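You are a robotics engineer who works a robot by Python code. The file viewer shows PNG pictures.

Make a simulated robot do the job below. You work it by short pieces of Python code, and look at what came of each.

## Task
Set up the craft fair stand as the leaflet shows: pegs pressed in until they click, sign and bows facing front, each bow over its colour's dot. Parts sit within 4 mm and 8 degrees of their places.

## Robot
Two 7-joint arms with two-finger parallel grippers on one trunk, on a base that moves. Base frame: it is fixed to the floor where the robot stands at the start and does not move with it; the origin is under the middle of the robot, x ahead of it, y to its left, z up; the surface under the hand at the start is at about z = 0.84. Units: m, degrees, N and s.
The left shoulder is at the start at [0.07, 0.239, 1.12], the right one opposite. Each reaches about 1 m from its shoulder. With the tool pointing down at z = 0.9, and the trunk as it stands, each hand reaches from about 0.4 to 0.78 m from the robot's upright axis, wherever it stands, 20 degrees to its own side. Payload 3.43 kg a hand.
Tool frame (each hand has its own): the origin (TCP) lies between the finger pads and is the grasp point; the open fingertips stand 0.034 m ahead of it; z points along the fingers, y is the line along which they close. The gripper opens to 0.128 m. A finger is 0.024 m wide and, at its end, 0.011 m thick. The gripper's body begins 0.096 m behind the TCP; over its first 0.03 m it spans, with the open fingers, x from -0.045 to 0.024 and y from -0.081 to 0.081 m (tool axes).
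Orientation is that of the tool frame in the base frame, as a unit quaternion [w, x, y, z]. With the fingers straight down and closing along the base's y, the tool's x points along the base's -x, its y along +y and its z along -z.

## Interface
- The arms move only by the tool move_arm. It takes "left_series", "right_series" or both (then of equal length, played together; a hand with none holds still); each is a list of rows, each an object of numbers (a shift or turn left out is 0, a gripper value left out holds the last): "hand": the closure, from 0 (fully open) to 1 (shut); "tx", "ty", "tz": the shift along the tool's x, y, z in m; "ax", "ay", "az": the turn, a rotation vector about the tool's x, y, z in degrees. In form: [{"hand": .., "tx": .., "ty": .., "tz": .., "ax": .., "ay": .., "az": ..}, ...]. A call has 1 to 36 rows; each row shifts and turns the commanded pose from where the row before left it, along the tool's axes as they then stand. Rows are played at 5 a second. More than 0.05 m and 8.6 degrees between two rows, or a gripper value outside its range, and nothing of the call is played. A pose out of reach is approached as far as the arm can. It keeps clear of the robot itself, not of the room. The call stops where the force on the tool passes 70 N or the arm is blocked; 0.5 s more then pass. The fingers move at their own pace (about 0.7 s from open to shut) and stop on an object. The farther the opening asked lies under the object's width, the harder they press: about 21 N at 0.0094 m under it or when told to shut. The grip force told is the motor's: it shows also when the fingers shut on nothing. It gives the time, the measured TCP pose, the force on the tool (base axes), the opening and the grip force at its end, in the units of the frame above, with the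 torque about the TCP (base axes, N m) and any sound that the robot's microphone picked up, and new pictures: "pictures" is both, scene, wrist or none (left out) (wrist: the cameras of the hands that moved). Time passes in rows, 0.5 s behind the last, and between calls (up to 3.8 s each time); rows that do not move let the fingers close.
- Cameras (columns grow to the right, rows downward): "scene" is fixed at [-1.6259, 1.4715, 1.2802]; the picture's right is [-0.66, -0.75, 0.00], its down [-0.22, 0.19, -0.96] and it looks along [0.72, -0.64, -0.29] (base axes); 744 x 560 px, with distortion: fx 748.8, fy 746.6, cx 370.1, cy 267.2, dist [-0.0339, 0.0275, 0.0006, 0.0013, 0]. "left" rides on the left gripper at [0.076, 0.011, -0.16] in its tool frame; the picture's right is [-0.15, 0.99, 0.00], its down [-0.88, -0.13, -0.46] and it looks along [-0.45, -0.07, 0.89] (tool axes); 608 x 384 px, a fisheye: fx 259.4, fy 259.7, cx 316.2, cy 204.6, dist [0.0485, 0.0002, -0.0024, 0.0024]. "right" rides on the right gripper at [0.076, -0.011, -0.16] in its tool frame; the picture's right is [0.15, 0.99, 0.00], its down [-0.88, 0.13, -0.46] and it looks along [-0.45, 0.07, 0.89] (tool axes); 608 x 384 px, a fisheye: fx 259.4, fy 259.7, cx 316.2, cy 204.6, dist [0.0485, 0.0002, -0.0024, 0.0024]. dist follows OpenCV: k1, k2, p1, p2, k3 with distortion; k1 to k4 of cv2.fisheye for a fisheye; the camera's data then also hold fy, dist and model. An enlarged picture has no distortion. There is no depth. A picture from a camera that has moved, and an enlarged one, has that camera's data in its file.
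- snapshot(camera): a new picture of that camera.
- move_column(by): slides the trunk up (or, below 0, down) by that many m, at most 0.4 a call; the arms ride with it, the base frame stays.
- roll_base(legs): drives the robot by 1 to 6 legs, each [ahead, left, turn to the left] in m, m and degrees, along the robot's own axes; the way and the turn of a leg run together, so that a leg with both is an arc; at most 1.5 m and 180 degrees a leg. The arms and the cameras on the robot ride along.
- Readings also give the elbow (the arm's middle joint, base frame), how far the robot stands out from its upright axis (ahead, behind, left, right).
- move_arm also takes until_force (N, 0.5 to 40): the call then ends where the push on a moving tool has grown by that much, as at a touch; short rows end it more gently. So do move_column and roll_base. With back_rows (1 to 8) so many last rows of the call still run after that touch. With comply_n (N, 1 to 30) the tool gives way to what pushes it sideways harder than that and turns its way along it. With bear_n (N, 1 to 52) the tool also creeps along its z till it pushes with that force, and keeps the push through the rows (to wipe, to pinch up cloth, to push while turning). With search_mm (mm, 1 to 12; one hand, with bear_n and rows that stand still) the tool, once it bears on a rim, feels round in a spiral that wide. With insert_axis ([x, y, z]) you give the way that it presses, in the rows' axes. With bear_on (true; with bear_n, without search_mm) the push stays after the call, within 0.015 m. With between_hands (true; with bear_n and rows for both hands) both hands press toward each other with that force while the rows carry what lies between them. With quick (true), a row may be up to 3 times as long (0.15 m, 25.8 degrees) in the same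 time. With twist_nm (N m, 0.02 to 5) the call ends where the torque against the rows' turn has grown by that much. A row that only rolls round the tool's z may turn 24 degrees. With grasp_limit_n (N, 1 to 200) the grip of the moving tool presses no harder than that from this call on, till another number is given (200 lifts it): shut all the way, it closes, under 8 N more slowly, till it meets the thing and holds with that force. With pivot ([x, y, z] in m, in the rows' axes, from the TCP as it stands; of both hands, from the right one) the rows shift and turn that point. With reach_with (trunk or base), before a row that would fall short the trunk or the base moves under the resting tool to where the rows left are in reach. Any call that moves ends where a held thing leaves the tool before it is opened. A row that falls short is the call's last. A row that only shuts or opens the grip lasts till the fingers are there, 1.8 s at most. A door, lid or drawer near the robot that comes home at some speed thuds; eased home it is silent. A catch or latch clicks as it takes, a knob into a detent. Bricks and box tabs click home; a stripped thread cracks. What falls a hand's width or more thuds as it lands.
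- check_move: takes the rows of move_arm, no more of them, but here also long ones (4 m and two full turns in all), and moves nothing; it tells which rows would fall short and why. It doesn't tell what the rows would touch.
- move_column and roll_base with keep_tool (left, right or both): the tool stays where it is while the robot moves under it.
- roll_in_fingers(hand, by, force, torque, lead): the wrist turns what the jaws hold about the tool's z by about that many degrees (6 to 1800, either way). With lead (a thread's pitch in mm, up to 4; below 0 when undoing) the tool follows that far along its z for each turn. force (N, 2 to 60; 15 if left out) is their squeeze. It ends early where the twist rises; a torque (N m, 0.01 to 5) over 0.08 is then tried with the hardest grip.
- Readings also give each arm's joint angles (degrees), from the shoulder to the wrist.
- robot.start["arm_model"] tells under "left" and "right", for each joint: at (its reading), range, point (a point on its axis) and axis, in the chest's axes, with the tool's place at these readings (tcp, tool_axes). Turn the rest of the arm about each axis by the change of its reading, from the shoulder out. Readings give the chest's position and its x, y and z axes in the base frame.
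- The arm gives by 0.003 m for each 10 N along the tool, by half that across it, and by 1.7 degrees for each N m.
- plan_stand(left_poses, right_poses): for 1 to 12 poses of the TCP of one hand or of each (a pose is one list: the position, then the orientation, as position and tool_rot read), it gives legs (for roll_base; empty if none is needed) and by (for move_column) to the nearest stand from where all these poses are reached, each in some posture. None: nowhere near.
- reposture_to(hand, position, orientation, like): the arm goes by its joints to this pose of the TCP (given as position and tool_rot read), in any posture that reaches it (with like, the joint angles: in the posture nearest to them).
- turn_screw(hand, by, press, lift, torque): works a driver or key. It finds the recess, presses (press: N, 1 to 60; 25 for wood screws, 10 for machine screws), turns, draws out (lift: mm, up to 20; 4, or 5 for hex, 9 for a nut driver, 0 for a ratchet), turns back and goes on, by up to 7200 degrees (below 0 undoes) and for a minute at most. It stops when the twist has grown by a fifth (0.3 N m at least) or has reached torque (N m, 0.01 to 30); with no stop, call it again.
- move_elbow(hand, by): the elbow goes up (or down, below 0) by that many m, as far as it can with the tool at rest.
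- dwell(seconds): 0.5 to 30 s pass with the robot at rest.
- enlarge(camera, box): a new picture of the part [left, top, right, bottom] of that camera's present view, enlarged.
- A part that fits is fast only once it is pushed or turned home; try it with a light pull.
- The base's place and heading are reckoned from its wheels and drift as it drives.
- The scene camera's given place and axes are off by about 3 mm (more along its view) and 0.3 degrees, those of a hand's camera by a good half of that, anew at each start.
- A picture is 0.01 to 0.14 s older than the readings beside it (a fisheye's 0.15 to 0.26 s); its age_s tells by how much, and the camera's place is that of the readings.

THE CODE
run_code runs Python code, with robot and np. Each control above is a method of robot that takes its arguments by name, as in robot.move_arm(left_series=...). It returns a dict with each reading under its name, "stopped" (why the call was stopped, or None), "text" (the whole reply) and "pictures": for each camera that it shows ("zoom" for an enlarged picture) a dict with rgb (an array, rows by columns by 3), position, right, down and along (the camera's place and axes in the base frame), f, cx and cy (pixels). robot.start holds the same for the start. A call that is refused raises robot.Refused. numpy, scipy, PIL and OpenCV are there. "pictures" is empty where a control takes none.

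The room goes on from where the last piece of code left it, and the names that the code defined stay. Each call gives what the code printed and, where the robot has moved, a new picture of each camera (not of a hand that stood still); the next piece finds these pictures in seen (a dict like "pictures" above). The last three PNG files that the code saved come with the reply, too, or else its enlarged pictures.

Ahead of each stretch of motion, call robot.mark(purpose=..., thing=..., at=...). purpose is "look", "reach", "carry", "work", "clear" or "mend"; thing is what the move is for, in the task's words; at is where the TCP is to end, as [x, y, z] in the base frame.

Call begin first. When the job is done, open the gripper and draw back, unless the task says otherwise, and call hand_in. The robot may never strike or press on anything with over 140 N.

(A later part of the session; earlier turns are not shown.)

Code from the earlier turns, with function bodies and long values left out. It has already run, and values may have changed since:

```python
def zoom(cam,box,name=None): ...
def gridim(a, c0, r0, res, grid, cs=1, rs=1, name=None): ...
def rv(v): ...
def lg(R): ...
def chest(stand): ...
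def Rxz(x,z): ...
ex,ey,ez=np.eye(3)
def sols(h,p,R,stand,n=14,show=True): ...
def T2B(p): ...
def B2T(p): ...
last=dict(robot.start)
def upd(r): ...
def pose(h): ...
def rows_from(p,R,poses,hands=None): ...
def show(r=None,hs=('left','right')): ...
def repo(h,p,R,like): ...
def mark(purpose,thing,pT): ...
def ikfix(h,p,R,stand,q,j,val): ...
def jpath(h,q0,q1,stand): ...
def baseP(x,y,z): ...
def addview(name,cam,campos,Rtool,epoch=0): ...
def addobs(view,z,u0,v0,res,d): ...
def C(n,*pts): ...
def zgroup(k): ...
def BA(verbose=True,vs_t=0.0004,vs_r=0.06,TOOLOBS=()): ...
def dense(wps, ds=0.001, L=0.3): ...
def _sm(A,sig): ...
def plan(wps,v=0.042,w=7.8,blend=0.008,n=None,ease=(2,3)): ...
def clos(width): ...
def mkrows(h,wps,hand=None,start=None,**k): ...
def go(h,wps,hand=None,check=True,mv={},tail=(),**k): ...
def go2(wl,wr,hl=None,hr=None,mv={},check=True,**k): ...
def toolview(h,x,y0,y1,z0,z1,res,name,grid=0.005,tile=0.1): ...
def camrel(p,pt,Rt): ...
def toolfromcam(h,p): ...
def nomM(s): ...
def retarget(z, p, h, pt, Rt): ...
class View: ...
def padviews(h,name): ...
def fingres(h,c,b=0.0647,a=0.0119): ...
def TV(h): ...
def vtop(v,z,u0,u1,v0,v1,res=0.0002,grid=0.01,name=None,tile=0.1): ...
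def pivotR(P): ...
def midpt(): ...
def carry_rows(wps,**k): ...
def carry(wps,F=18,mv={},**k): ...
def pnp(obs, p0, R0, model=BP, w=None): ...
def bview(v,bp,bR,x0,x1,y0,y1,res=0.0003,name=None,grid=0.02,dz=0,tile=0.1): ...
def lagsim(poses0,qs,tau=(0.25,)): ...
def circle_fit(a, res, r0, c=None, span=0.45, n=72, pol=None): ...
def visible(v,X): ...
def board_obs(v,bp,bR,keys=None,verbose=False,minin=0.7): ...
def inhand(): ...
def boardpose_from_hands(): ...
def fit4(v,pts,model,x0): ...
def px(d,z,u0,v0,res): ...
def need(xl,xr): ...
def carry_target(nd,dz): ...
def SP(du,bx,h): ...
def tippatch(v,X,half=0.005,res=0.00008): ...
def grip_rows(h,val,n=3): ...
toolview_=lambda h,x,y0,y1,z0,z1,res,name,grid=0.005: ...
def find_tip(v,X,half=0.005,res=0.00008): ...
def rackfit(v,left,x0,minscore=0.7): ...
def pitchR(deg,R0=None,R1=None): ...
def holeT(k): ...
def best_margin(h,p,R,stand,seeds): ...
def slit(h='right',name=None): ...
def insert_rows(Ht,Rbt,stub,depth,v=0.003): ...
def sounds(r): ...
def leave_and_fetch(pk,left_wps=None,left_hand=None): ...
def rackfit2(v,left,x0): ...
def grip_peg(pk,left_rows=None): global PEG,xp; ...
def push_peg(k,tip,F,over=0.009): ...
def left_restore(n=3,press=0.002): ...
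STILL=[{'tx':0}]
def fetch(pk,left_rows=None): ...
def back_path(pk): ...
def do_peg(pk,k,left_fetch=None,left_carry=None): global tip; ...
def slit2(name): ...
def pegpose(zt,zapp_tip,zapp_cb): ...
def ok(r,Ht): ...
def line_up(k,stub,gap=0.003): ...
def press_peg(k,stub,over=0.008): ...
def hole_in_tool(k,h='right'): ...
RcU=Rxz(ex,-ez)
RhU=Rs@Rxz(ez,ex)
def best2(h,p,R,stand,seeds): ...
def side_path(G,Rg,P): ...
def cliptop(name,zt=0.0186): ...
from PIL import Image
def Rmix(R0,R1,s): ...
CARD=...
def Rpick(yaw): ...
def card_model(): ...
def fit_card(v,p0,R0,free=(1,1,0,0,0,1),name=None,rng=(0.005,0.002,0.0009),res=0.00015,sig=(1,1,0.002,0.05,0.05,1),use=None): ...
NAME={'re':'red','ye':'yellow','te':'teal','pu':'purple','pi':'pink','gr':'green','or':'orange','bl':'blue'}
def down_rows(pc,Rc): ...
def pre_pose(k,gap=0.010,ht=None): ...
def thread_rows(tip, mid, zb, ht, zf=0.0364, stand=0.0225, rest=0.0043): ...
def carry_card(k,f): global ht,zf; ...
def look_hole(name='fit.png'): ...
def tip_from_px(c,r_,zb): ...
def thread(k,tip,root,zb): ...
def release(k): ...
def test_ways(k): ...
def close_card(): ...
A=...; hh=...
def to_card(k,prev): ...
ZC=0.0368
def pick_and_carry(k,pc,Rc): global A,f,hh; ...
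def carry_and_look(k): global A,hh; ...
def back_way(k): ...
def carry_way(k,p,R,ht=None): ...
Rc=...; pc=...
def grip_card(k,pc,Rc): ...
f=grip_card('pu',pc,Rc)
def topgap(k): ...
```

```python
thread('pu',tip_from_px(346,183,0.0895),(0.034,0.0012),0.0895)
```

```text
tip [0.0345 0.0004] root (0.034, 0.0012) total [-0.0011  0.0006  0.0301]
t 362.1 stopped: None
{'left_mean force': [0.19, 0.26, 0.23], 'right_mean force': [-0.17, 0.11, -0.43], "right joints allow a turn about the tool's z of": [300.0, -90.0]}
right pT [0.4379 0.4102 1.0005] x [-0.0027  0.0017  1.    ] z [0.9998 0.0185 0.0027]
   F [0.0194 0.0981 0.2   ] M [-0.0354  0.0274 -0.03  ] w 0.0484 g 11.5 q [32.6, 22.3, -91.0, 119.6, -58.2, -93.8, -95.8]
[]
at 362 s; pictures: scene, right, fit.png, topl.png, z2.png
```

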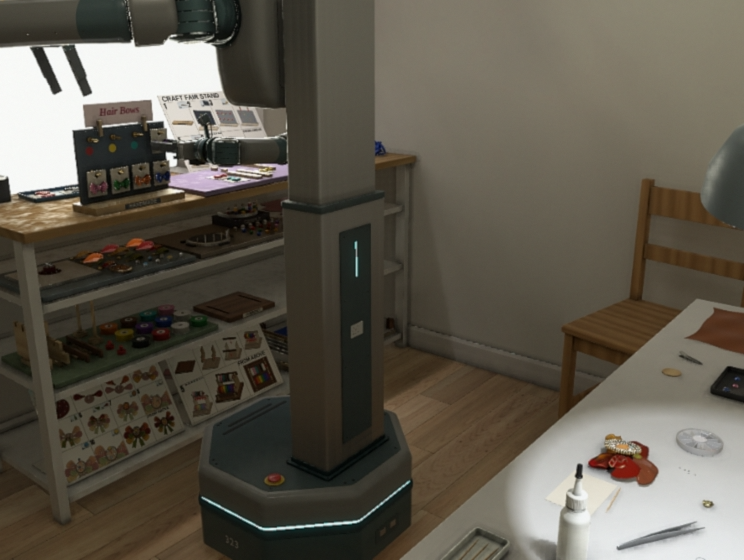

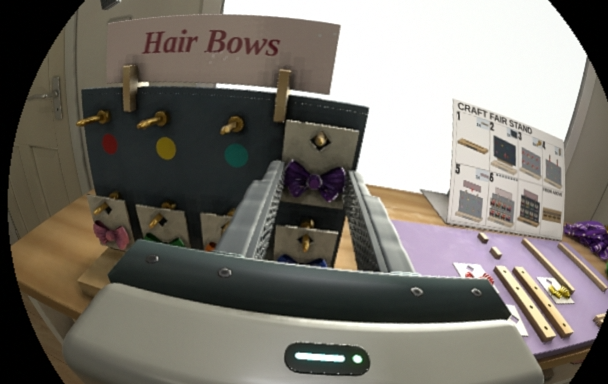

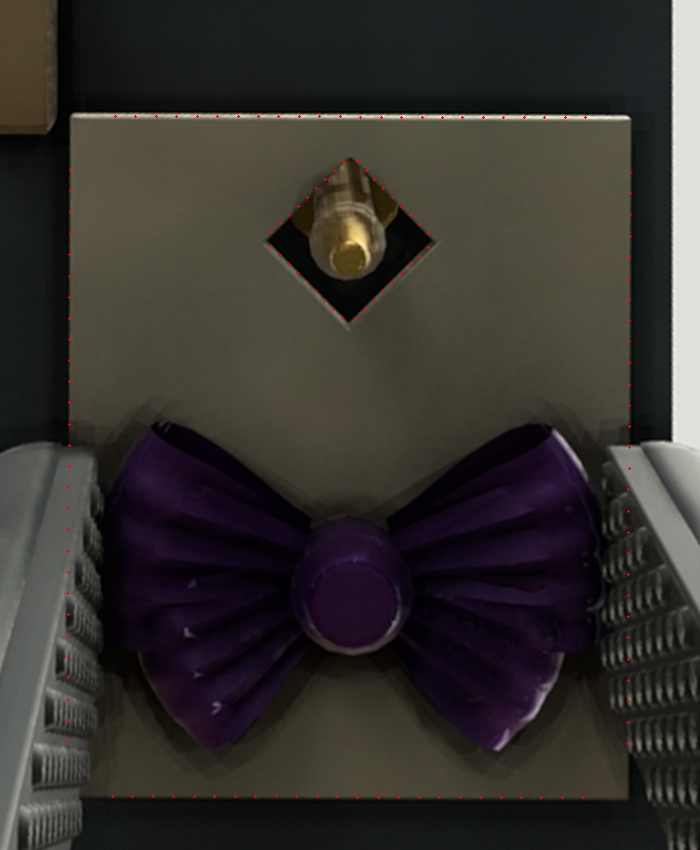

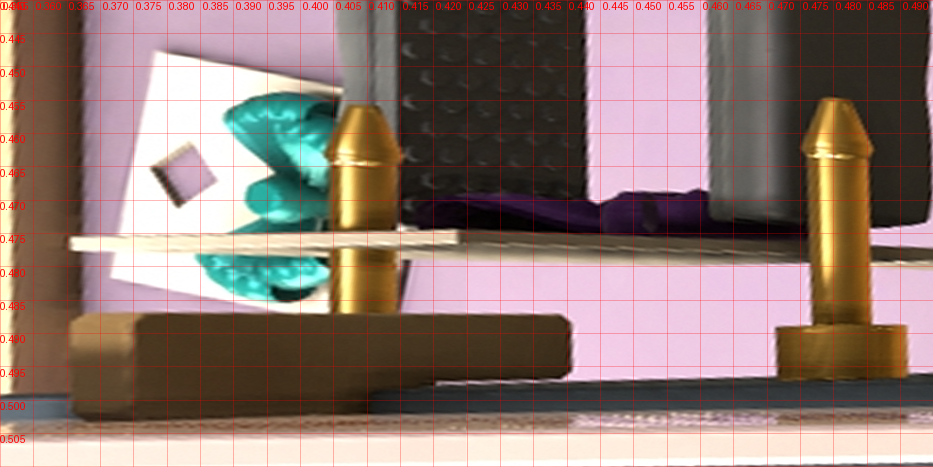

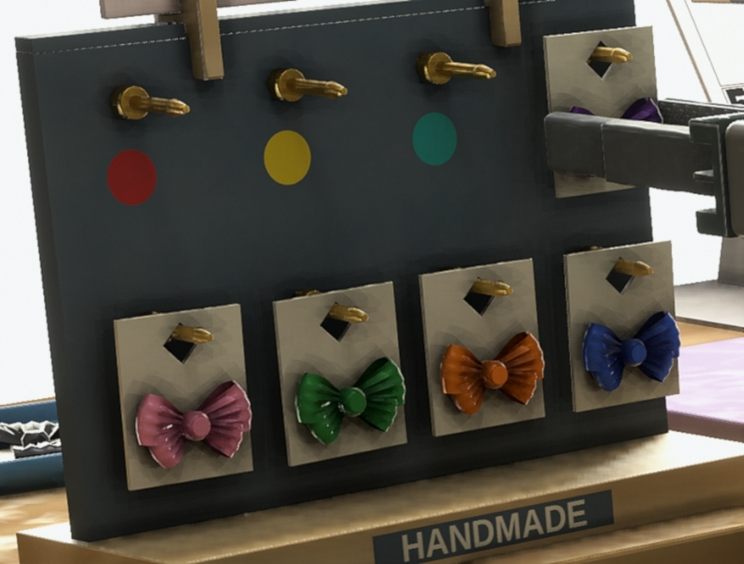

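```python
if test_ways('te'):
    release('pu')
    pc,Rc,n_=to_card('te','pu')
    zoom('scene',[60,100,220,220],'z2.png')
```

```text
right [  10.   19.  -70.  122.  -69.  -75. -107.] err 0.0000 margin 22 elbow [0.07 0.09 0.93]
   right [   2.   27.  -62.  123.  -71.  -66. -101.] err 0.0000 margin 21 elbow [0.02 0.02 0.95]
   right [   6.    2.  -26.  127.  -35.  -98. -110.] err 0.0000 margin 15 elbow [0.07 0.2  0.92]
   right [  38.  -22.   40.  112.  -51. -114. -132.] err 0.0926 margin 1 elbow [0.26 0.34 1.04]
   right [  35.  -22.   38.  110.  -47. -114. -129.] err 0.0901 margin 1 elbow [0.25 0.34 1.03]
   right [  35.  -22.   37.  110.  -46. -114. -128.] err 0.0708 margin 1 elbow [0.24 0.34 1.02]
   right [   4.   -1.  -22.  128.  -36.  -96. -114.] err 0.0402 margin 1 elbow [0.05 0.22 0.92]
   right [  -3.   24.  -54.  123.  -71.  -59. -104.] err 0.0000 margin 15 elbow [-0.01  0.05  0.94]
   right [   2.    9.  -62.  118.  -73.  -65. -113.] err 0.0000 margin 21 elbow [0.02 0.15 0.91]
   right [   5.    6.  -64.  114.  -74.  -68. -112.] err 0.0000 margin 26 elbow [0.04 0.18 0.91]
14 right hand would fall short: row 6, 7, 8 (row 6: the arm would meet the robot's body; short by 0.03 m and 21.0 degrees; another posture of the arm reaches the last pose; with reach_with the robot looks for a place from which the rows are in reach)
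at 362 s; pictures: scene
```

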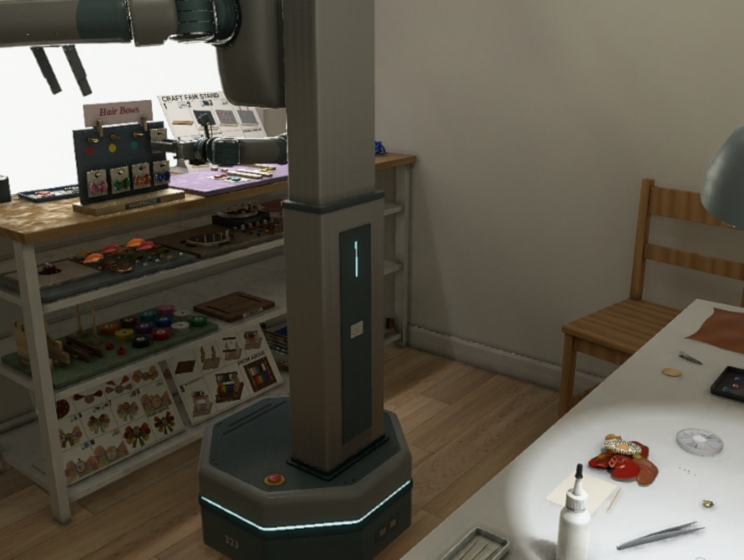

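```python
def PRmix(Rf,Rp,s,sr=None):
    # Rf forward pose, Rp down pose; pitch in the u-z plane, roll about the tool's own z
    roll=lg(RcU.T@Rp)[2]; R0=Rp@rv(-ez*roll)
    return Rmix(Rf,R0,s)@rv(ez*roll*(s if sr is None else sr))
def back_way(k):
    p,R=pose('right'); u,v,yw=CARD[k]; Rp=Rpick(yw); Hh=np.array([u,v,0.936])
    p1=p-R[:,2]*0.04
    a=np.array([0.400,0.335,0.975]); m=np.array([max(0.465,0.5*(0.40+u)),0.5*(0.33+min(v,0.2)),0.968]); b=Hh+np.array([0,0,0.02])
    W=[(p1,R),(a,R),((a+m)/2+np.array([0.004,0,0]),PRmix(R,Rp,0.25)),(m,PRmix(R,Rp,0.5)),((m+b)/2+np.array([0.006,0,0]),PRmix(R,Rp,0.75)),(b,Rp),(Hh,Rp)]
    return W,Hh
def carry_way(k,p,R,ht=None):
    Pre=pre_pose(k,ht=ht)
    b=p+np.array([0,0,0.035]); m=np.array([max(0.465,0.5*(0.39+p[0])),0.5*(0.32+min(p[1],0.21)),0.965]); a=np.array([0.402,0.335,0.985])
    W=[(b,R),((m+b)/2+np.array([0.006,0,0.003]),PRmix(RhU,R,0.75)),(m,PRmix(RhU,R,0.5)),((a+m)/2+np.array([0.004,0,0]),PRmix(RhU,R,0.25)),(a,RhU)]
    if Pre[1]>0.45: W.append((Pre+np.array([-0.006,-0.03,0.0]),RhU))
    W.append((Pre,RhU))
    return W,Pre
print(test_ways('te'))
W,Hh=back_way('te'); rows=mkrows('right',W,v=0.035,w=7,ease=(3,3)); print(len(rows),robot.check_move(right_series=rows)['text'])
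Image.fromarray(np.zeros((8,8,3),np.uint8)).save('n.png')
```

```text
right [  10.   19.  -70.  122.  -69.  -75. -107.] err 0.0000 margin 22 elbow [0.07 0.09 0.93]
   right [   2.   27.  -62.  124.  -71.  -66. -101.] err 0.0000 margin 20 elbow [0.02 0.02 0.95]
   right [  5.  29. -48. 134. -31. -74. -99.] err 0.0000 margin 10 elbow [0.05 0.01 0.96]
   right [ 13.  27. -33. 133.   3. -92. -88.] err 0.0000 margin 9 elbow [0.11 0.01 0.97]
   right [  31.   39.  -40.  125.   36. -102.  -52.] err 0.0000 margin 11 elbow [ 0.19 -0.06  1.06]
   right [ 59.  51. -71. 111.  70. -91. -22.] err 0.0000 margin 14 elbow [ 0.25 -0.12  1.2 ]
   right [ 67.  52. -86. 110.  72. -82. -20.] err 0.0000 margin 26 elbow [ 0.26 -0.12  1.23]
   right [ 68.  51. -89. 109.  72. -80. -19.] err 0.0000 margin 33 elbow [ 0.26 -0.12  1.23]
   right [ 66.  52. -90. 124.  45. -77. -27.] err 0.0000 margin 20 elbow [ 0.26 -0.12  1.22]
   right [ 57.  48. -92. 133.  11. -85. -39.] err 0.0000 margin 11 elbow [ 0.25 -0.1   1.17]
   right [ 37.  40. -86. 134. -28. -91. -69.] err 0.0000 margin 9 elbow [ 0.2  -0.06  1.06]
   right [ 13.  31. -74. 125. -67. -78. -98.] err 0.0000 margin 11 elbow [0.09 0.   0.97]
   right [   7.   12.  -67.  118.  -72.  -72. -111.] err 0.0000 margin 20 elbow [0.05 0.14 0.92]
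   right [   6.    7.  -66.  114.  -73.  -69. -112.] err 0.0000 margin 26 elbow [0.05 0.17 0.91]
15 every row is in reach
True
26 every row is in reach
at 362 s; pictures: scene, n.png
```

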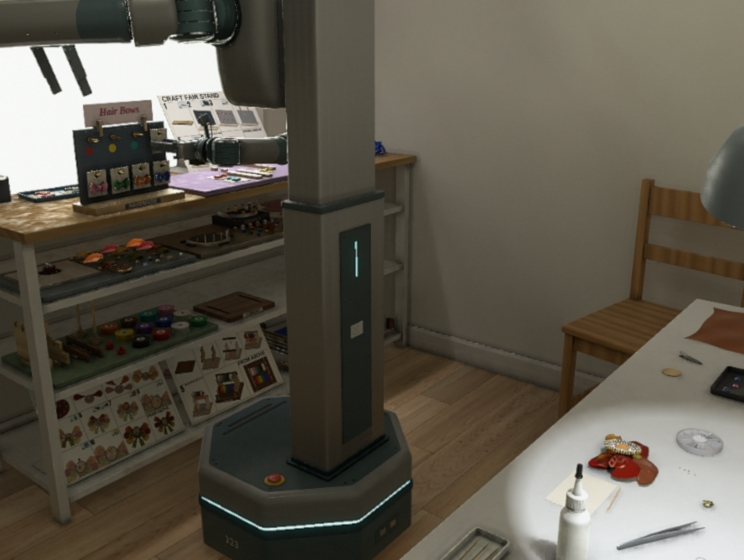

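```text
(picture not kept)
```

```python
release('pu')
pc,Rc,n_=to_card('te','pu')
zoom('scene',[60,100,220,220],'z2.png')
```

```text
t 368.7 stopped: None
{'left_mean force': [0.22, 0.1, -0.17], 'right_mean force': [0.35, 0.1, -0.07], "right joints allow a turn about the tool's z of": [210.0, -150.0]}
right pT [0.4575 0.1471 0.9348] x [-0.1956 -0.9807  0.0057] z [-0.0011 -0.0055 -1.    ]
   F [-0.4895 -0.4128 -1.1   ] M [ 0.0196 -0.0039 -0.01  ] w 0.0594 g 0.0 q [42.8, 46.1, -51.0, 110.6, 61.0, -101.4, -28.0]
26 [] [0.2352, -0.0509, 1.1204]
[0.4579 0.149  0.8605] -101.1704014517127 140 7.165305659731299e-05
at 369 s; pictures: scene, right, fit.png, z2.png
```

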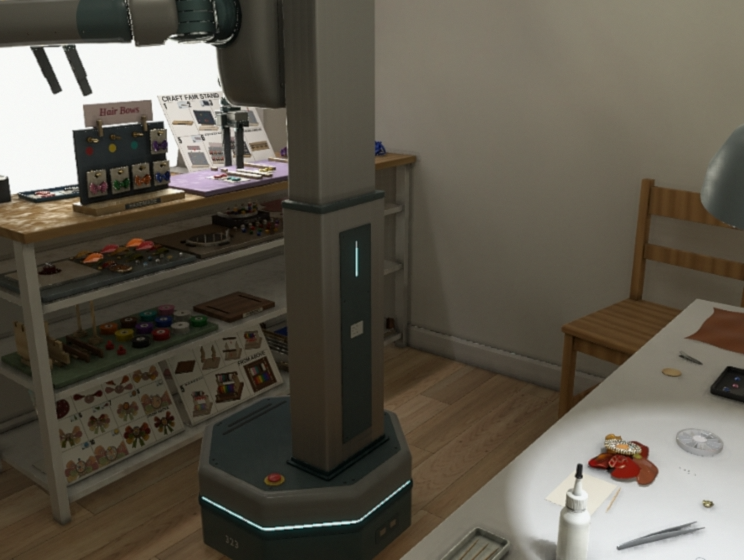

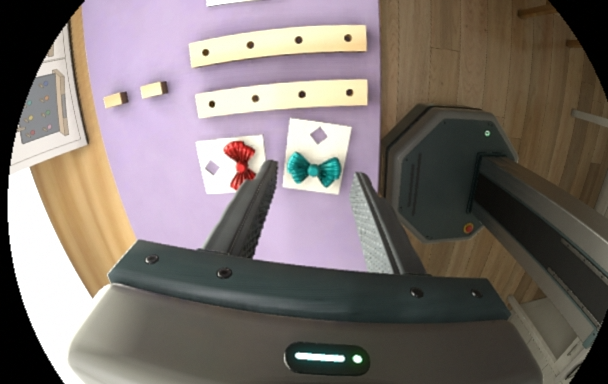

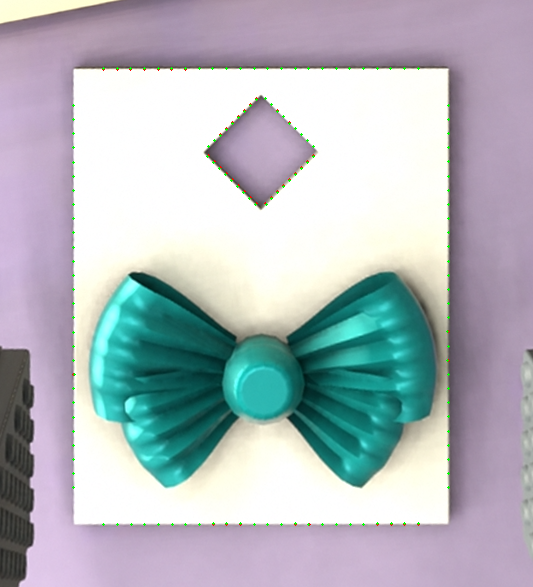

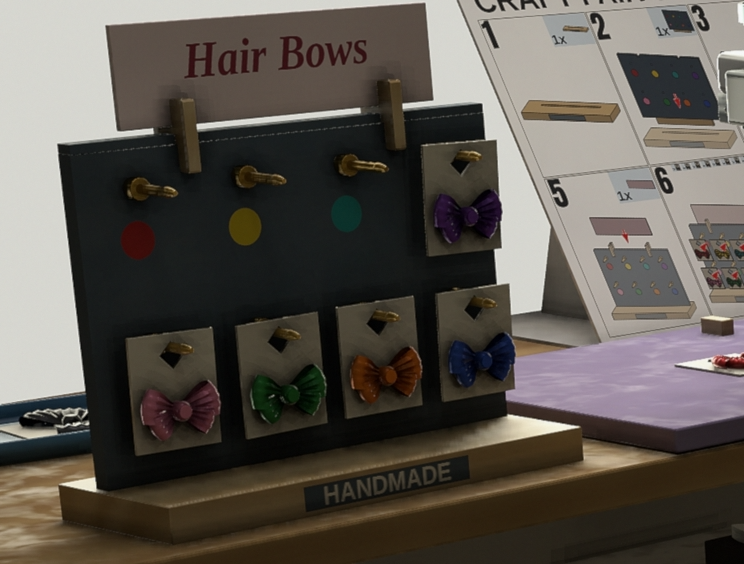

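```python
vtop(TV('left'),1.04,0.44,0.51,0.36,0.50,res=0.00015,grid=0.005,name='topl.png')
zoom('scene',[140,120,180,160],'z2.png')
```

```text
at 369 s; pictures: topl.png, z2.png
```

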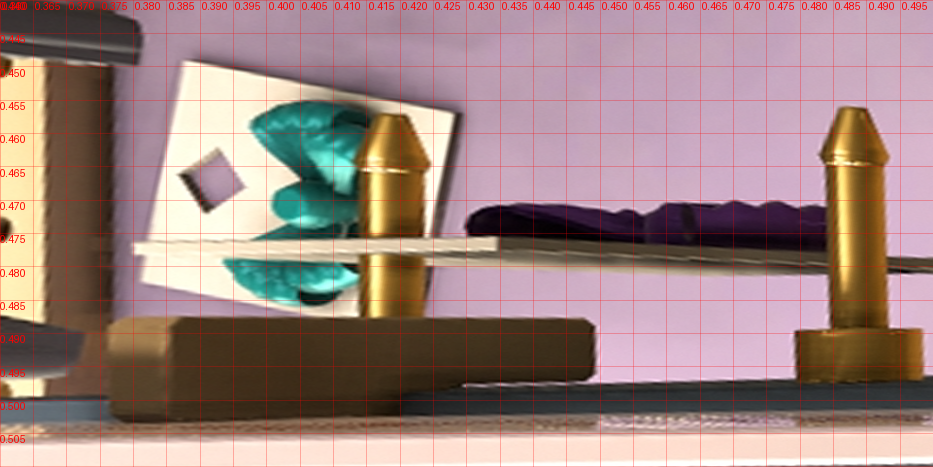

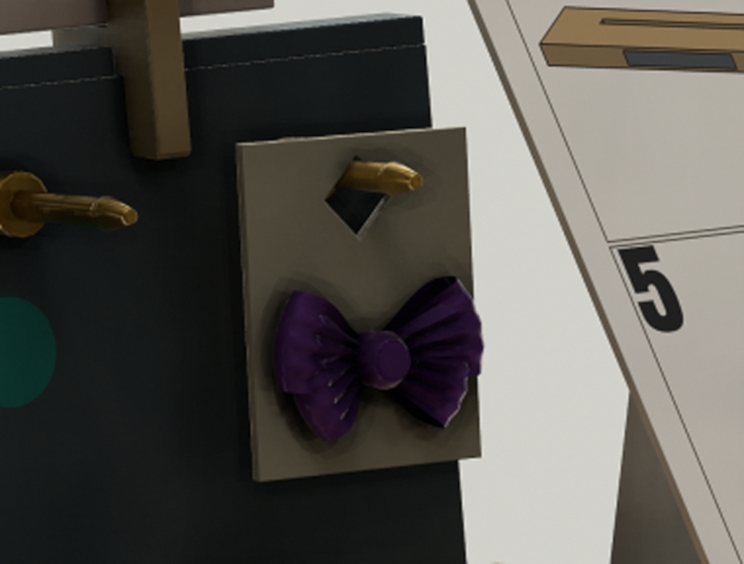

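```python
def carry_and_look(k):
    global hh,A
    if f is not None and f[2]>80 and 0.046<last['right_width']<0.051:
        carry_card(k,f)
        A=look_hole()
        try:
            hh=hole_in_tool(k); print(hh[0],hh[2:5])
        except Exception as e: print('dots',e)
        p,R=pose('right'); print('by reading',R.T@(holeT(k)-p))
        topgap(k)
        zoom('scene',[60,100,220,220],'z2.png')
f=grip_card('te',pc,Rc)
carry_and_look('te')
```

```text
t 371.4 stopped: None
{"right joints allow a turn about the tool's z of": [210.0, -150.0]}
right pT [0.4566 0.1499 0.8991] x [-0.1956 -0.9807  0.0071] z [ 0.     -0.0072 -1.    ]
   F [-0.7867  1.1752  0.8   ] M [ 0.0079 -0.0118 -0.01  ] w 0.0594 g 0.1 q [40.4, 45.2, -52.5, 108.0, 57.9, -97.8, -29.3]
before closing [-0.0004 -0.0007  0.0384] -0.07882850426376989 (135, 8.288608880312786e-05)
t 372.4 stopped: None
{'left_mean force': [0.09, 0.07, -0.03], 'right_mean force': [-0.18, 0.16, -0.12], "right joints allow a turn about the tool's z of": [210.0, -150.0]}
right pT [0.4565 0.1498 0.8993] x [-0.1956 -0.9807  0.0071] z [-0.0028 -0.0067 -1.    ]
   F [-0.0398  0.3137  0.5   ] M [ 0.0236 -0.0353 -0.01  ] w 0.0484 g 12.7 q [40.5, 45.1, -52.5, 108.0, 58.1, -97.9, -29.3]
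held [ 0.0004 -0.0001  0.0382] -0.4766258138650962 (112, 0.0001087936430027455)
t 379.6 stopped: None
{'left_mean force': [0.27, 0.2, 0.07], 'right_mean force': [-0.09, 0.08, -0.18], "right joints allow a turn about the tool's z of": [290.0, -80.0]}
right pT [0.4045 0.4781 1.0033] x [-0.0035 -0.0068  1.    ] z [0.9999 0.0129 0.0035]
   F [-0.0981  0.0194  0.1   ] M [-0.0079  0.0118  0.    ] w 0.0484 g 12.0 q [28.7, 12.3, -91.1, 115.7, -62.6, -96.6, -100.9]
29 [] [0.1632, 0.1775, 0.9683] Pre [0.4046 0.48   1.0029] hole [ 0.0301 -0.0003  0.0382]
[ 0.0309 -0.0015  0.0932] (np.float64(5.5943151141397625e-14), 2, array([0.4968, 0.5168, 0.8626]))
by reading [ 0.0294 -0.0028  0.0925]
at 380 s; pictures: scene, right, fit.png, topl.png, z2.png
```

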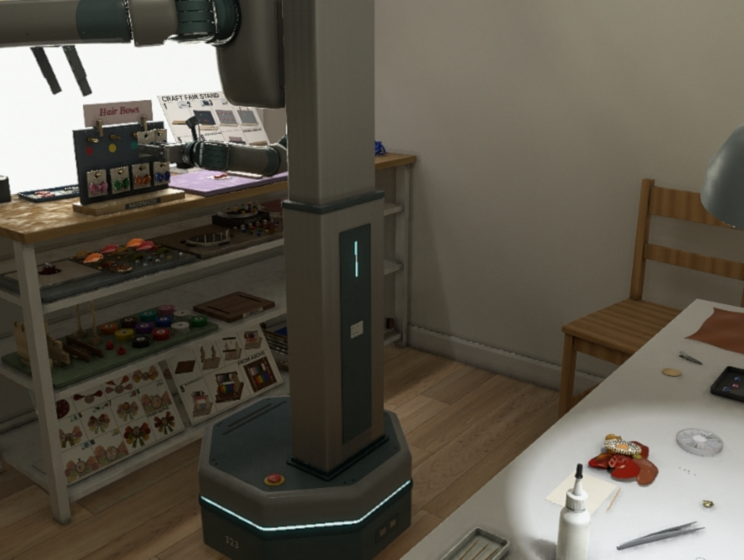

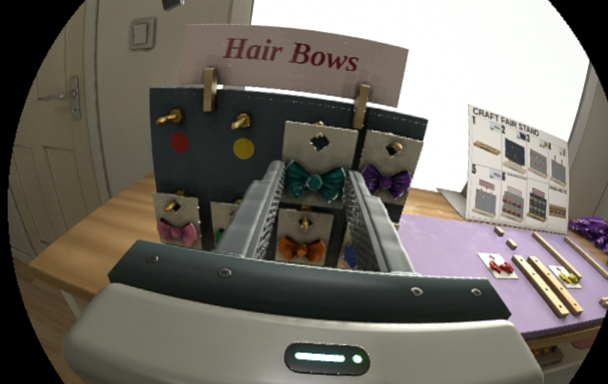

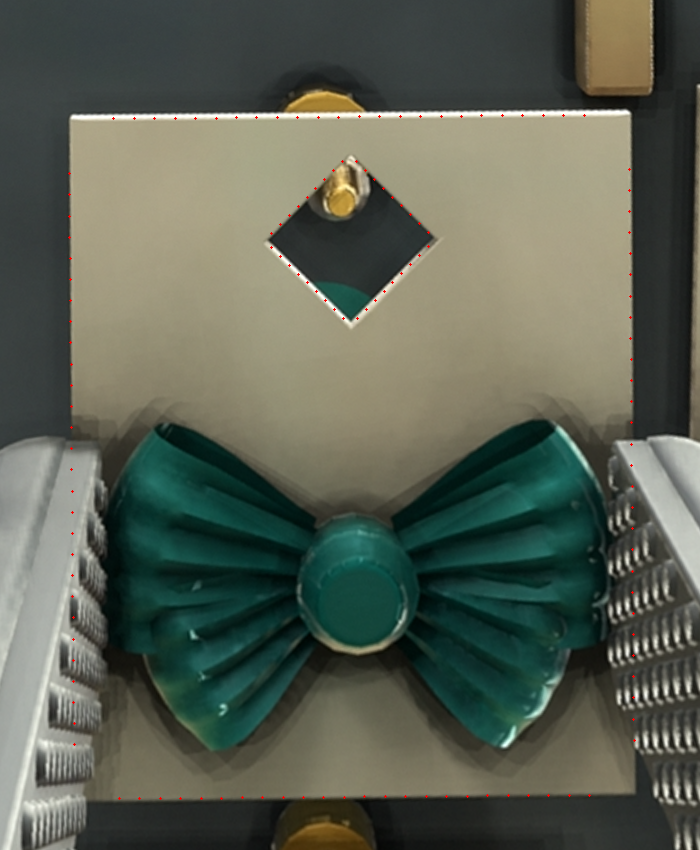

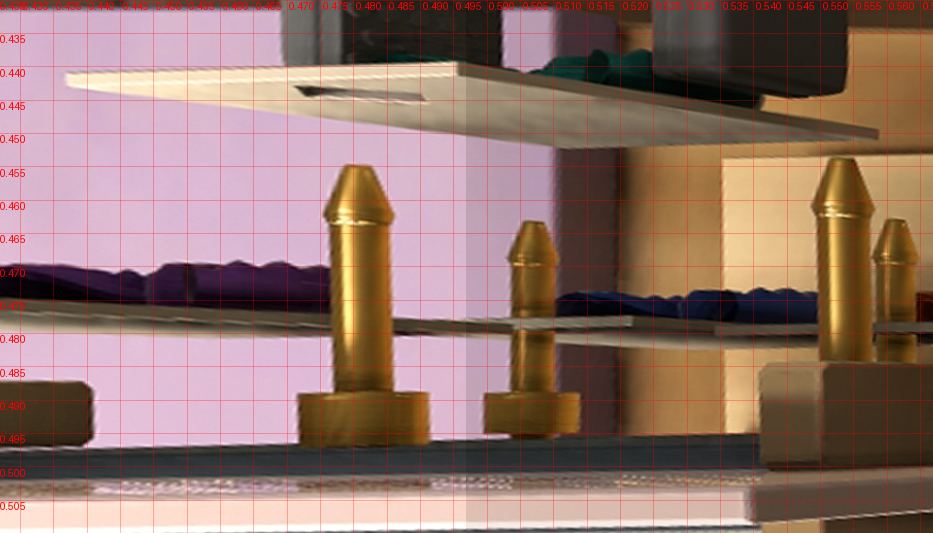

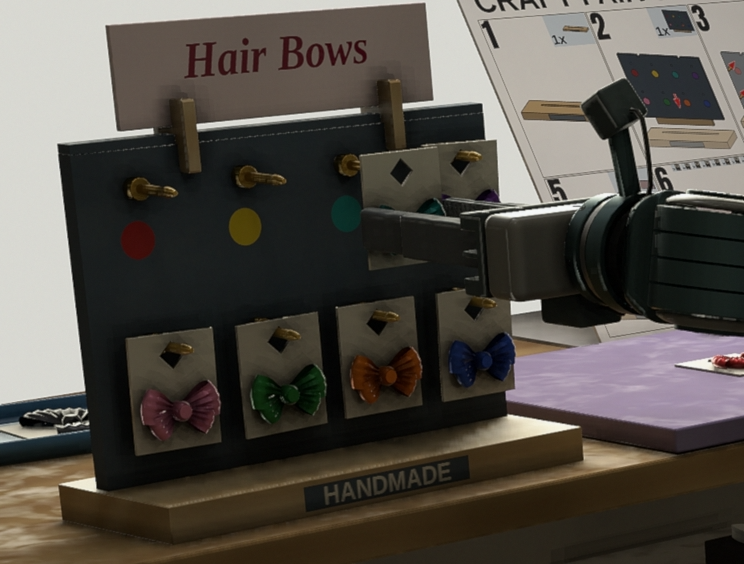

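```python
thread('te',tip_from_px(341,203,0.0927),(0.0309,-0.0012),0.0927)
```

```text
tip [ 0.031  -0.0006] root (0.0309, -0.0012) total [-0.0035 -0.0006  0.0324]
t 381.7 stopped: None
{'left_mean force': [-0.56, -0.24, -0.27], 'right_mean force': [0.15, 0.31, -0.27], "right joints allow a turn about the tool's z of": [290.0, -90.0]}
right pT [0.4372 0.4802 1.0004] x [-0.0035 -0.0068  1.    ] z [0.9999 0.0129 0.0035]
   F [ 0.1962 -0.0388  0.    ] M [-0.0137 -0.0177 -0.01  ] w 0.0484 g 12.5 q [31.1, 12.4, -89.2, 112.5, -59.3, -93.9, -98.6]
[]
at 382 s; pictures: scene, right, fit.png, topl.png, z2.png
```

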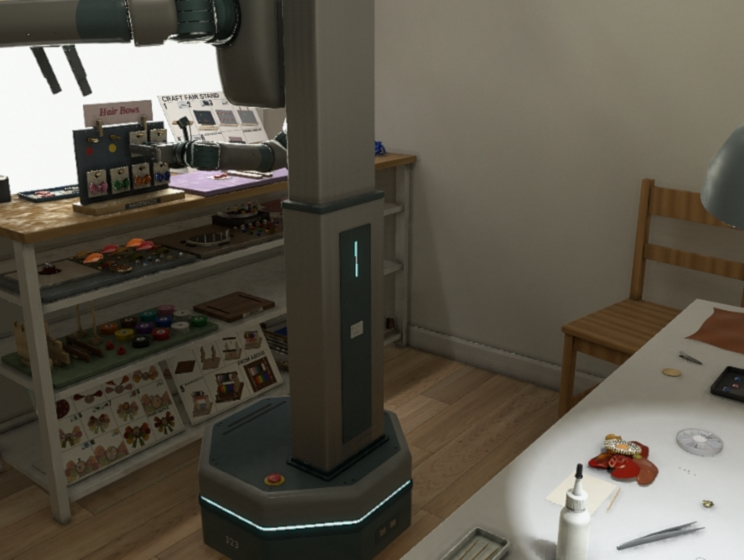

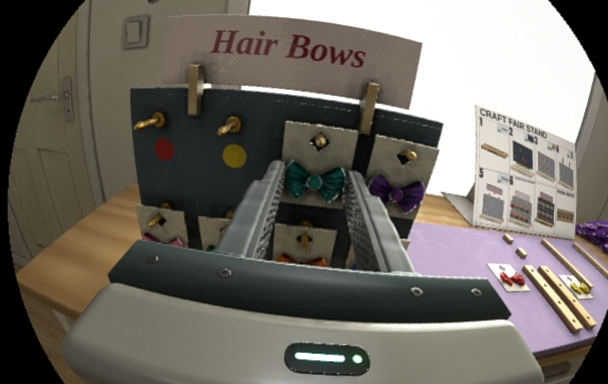

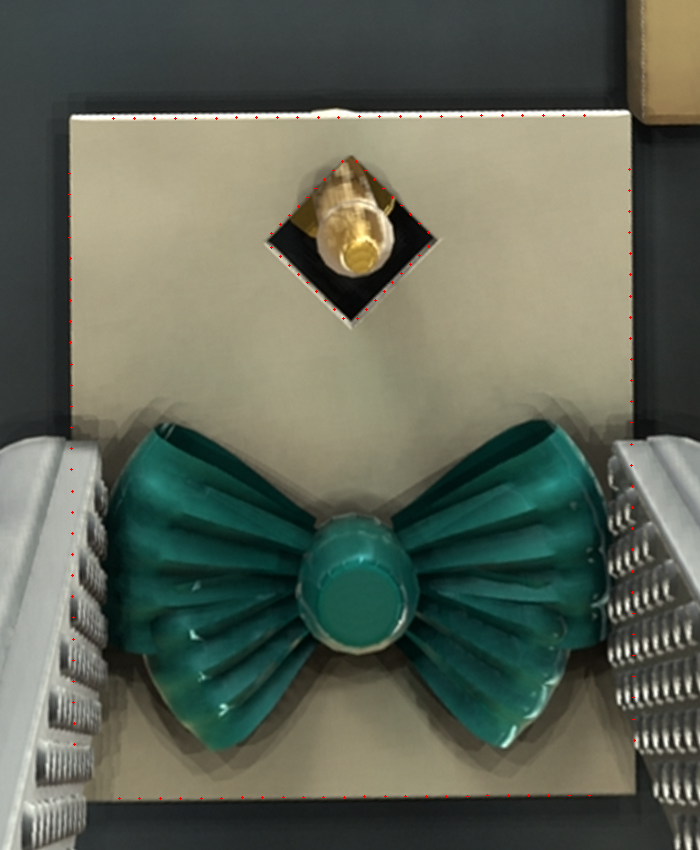

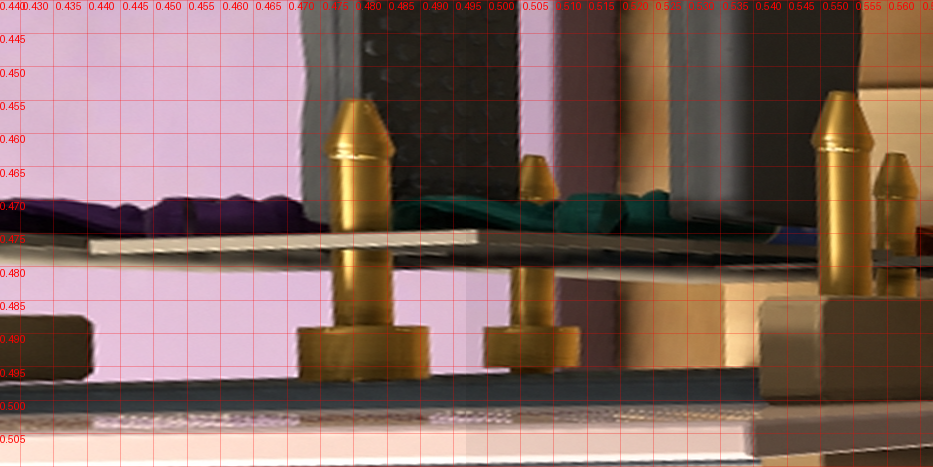

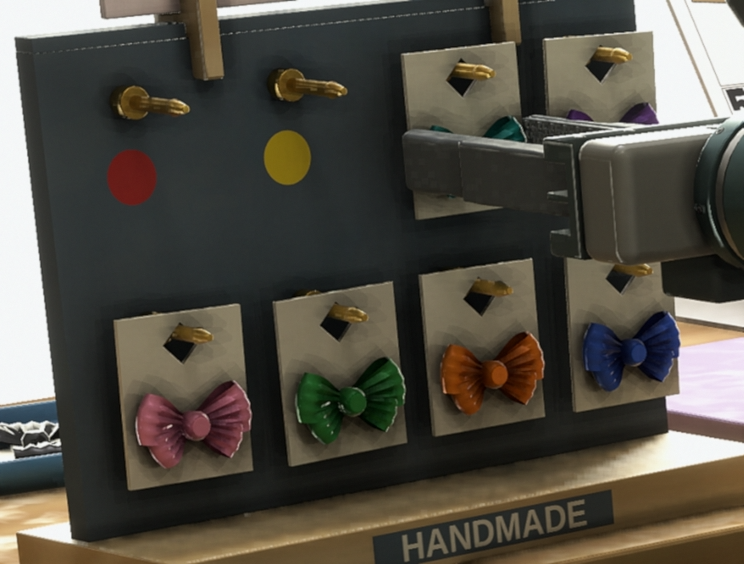

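```python
vr=TV('right')
vtop(vr,0.8695,0.45,0.57,-0.11,0.06,res=0.0002,grid=0.01,name='a.png')
vtop(vr,0.8595,0.45,0.57,-0.11,0.06,res=0.0002,grid=0.01,name='b.png')
import os
print([f_ for f_ in os.listdir('.') if f_.endswith('.png')])
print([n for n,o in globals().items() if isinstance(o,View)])
```

```text
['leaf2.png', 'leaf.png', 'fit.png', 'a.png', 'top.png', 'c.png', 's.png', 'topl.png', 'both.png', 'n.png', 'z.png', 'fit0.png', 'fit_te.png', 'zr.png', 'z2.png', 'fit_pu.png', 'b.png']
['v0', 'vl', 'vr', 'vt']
at 382 s; pictures: a.png, b.png
```

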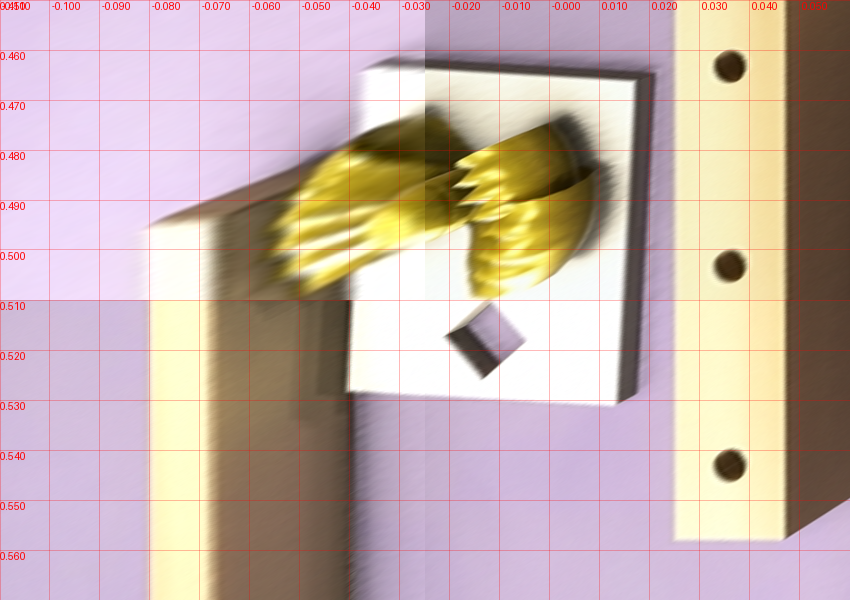

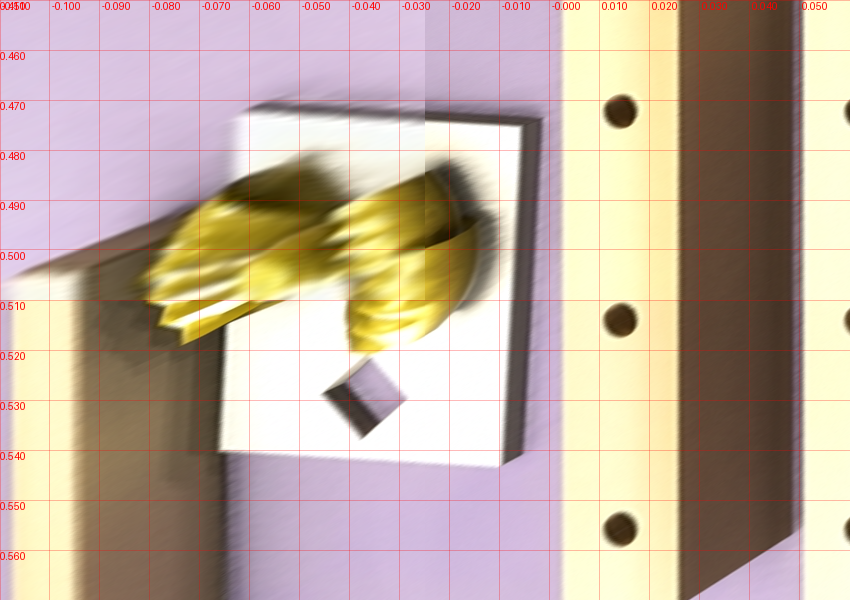

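```python
YE=np.array([0.4993,-0.0324,0.8595]); Ry=Rpick(-3.3)
g_=YE-Ry[:,0]*0.0185
CARD['ye']=(g_[0],g_[1],-3.3)
ok_=test_ways('ye')
if ok_:
    release('te')
    W,Hh=back_way('ye')
    rows=mkrows('right',W,v=0.035,w=7,ease=(3,3))
    c=robot.check_move(right_series=rows); assert c['text'].startswith('every row'),c['text']
    mark('reach','yellow bow card',Hh)
    r=robot.move_arm(right_series=rows+STILL*3)
    show(r,('right',)); print(len(rows),sounds(r),last['right_elbow'])
    vr=TV('right')
    pc,Rc,n_,e_=fit_card(vr,YE,Ry,free=(1,1,1,0,0,1),name='fit.png')
    print(pc,np.degrees(np.arctan2(Rc[1,0],Rc[0,0])),n_,e_)
    vtop(vr,pc[2]+0.010,0.46,0.56,-0.10,0.02,res=0.00013,grid=0.005,name='a.png')
    zoom('scene',[60,100,220,220],'z2.png')
```

```text
right [   9.    9.  -71.  115.  -72.  -75. -109.] err 0.0000 margin 25 elbow [0.07 0.16 0.92]
   right [   2.   27.  -61.  123.  -71.  -66. -101.] err 0.0000 margin 21 elbow [0.02 0.03 0.95]
   right [  10.   40.  -54.  135.  -29.  -75. -112.] err 0.0000 margin 9 elbow [ 0.07 -0.06  1.  ]
   right [  30.   57.  -57.  133.   13.  -76. -110.] err 0.0000 margin 8 elbow [ 0.13 -0.15  1.13]
   right [  51.   66.  -68.  119.   51.  -71. -123.] err 0.0000 margin 12 elbow [ 0.15 -0.18  1.22]
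   right [  66.   65.  -80.   97.   78.  -80. -145.] err 0.0000 margin 27 elbow [ 0.18 -0.18  1.26]
   right [  67.   64.  -85.   96.   79.  -76. -145.] err 0.0000 margin 27 elbow [ 0.19 -0.18  1.26]
   right [  68.   64.  -86.   95.   79.  -75. -145.] err 0.0000 margin 27 elbow [ 0.19 -0.18  1.26]
   right [  63.   67.  -85.  118.   51.  -65. -118.] err 0.0000 margin 26 elbow [ 0.17 -0.19  1.25]
   right [ 50.  61. -83. 133.  12. -72. -96.] err 0.0000 margin 11 elbow [ 0.17 -0.17  1.19]
   right [ 31.  47. -79. 135. -28. -84. -95.] err 0.0000 margin 8 elbow [ 0.16 -0.1   1.07]
   right [ 11.  30. -71. 125. -68. -75. -99.] err 0.0000 margin 9 elbow [0.07 0.01 0.96]
   right [   7.    2.  -69.  110.  -75.  -72. -111.] err 0.0000 margin 20 elbow [0.06 0.21 0.92]
   right [   8.   -2.  -69.  105.  -76.  -72. -111.] err 0.0000 margin 21 elbow [0.06 0.24 0.92]
12 every row is in reach
t 388.3 stopped: None
{'left_mean force': [-0.24, 0.15, -0.02], 'right_mean force': [-0.01, 0.06, 0.18], "right joints allow a turn about the tool's z of": [320.0, -20.0]}
right pT [ 0.4801 -0.0316  0.9344] x [ 0.9985 -0.0554  0.0021] z [ 0.0022  0.0017 -1.    ]
   F [ 0.1379 -0.3331 -0.4   ] M [ 0.0196 -0.0039  0.02  ] w 0.0595 g 0.1 q [63.8, 65.4, -79.8, 96.7, 77.4, -77.5, -144.8]
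22 [] [0.2105, -0.1411, 1.2528]
[ 0.4996 -0.0325  0.8595] -3.2009601752510917 140 8.196341742012565e-05
at 388 s; pictures: scene, right, fit.png, a.png, z2.png
```

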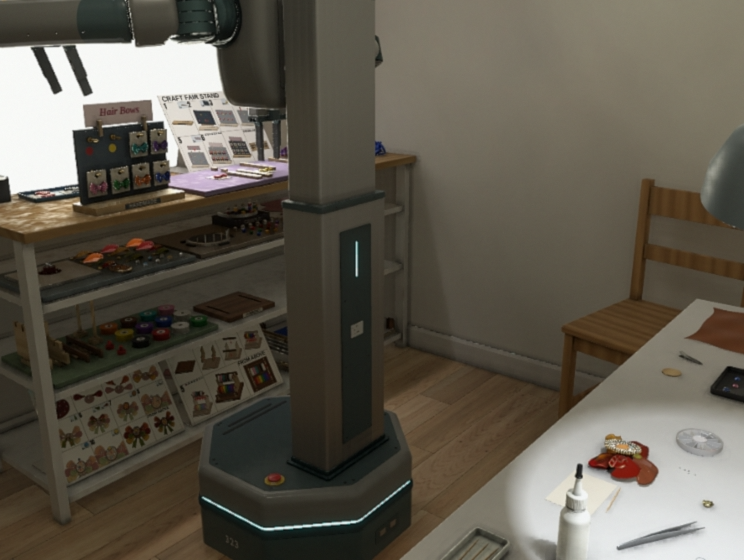

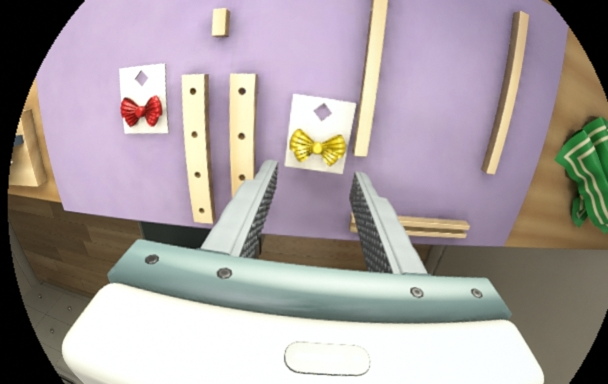

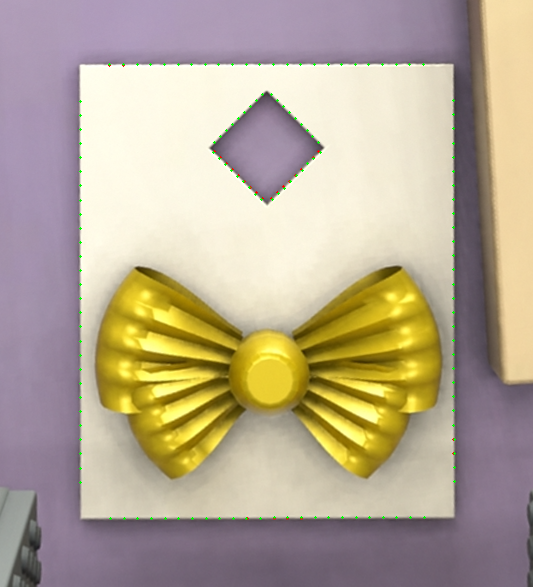

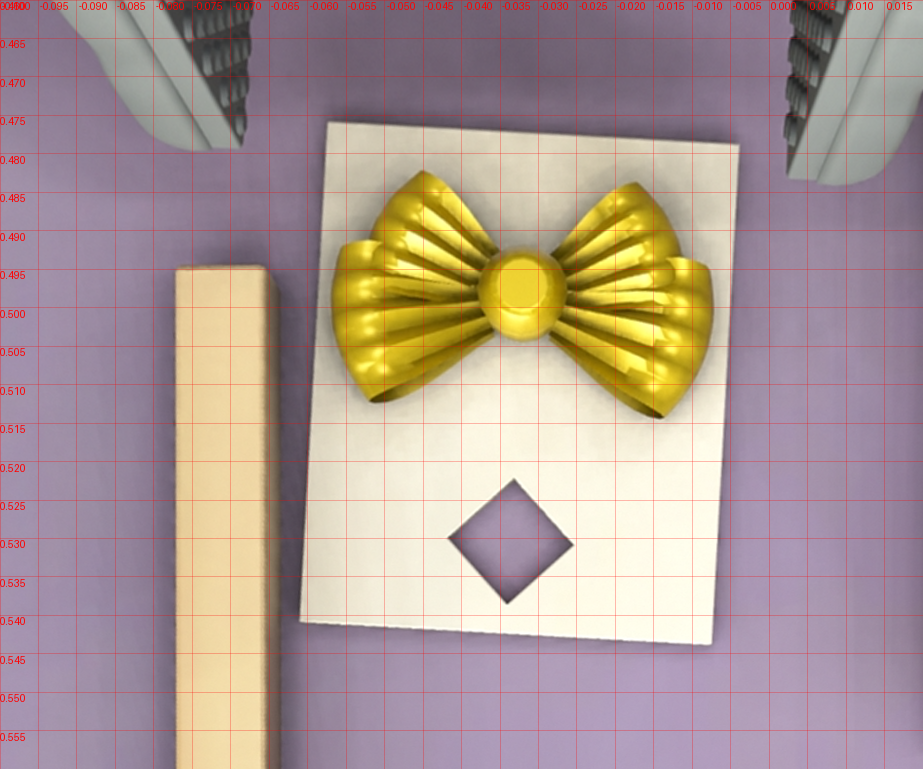

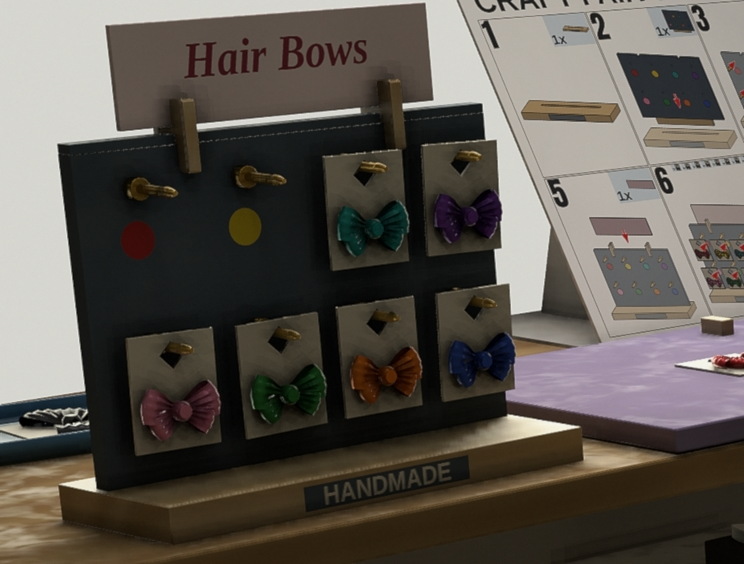

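```python
DL=0.0172
Gp,rows=down_rows(pc-Rc[:,0]*DL,Rc)
mark('reach','yellow bow card',Gp)
r=robot.move_arm(right_series=rows+STILL*1,until_force=3)
show(r,('right',))
f=fit_card(View('right'),np.array([DL,0,ZC]),np.eye(3),free=(1,1,1,0,0,1),name='fit0.png')
print('before closing',f[0],np.degrees(f[1][1,0]),f[2:])
a=View('right').rect(np.array([0.04,-0.05,0.031]),ey,-ex,0.1,0.06,0.0001,0.2); gridim(a,-0.05,0.04,0.0001,0.005,1,-1,'a.png')
```

```text
t 390.3 stopped: None
{"right joints allow a turn about the tool's z of": [320.0, -20.0]}
right pT [ 0.483  -0.0313  0.8969] x [ 0.9985 -0.0554  0.0021] z [ 0.0022  0.0017 -1.    ]
   F [0.5876 0.3934 0.1   ] M [ 0.0196 -0.0039  0.    ] w 0.0595 g 0.1 q [60.8, 63.3, -80.5, 93.2, 75.7, -74.0, -145.7]
before closing [0.016  0.0008 0.0399] -0.011961361580215959 (140, 7.664276514427802e-05)
at 390 s; pictures: scene, right, fit0.png, a.png
```

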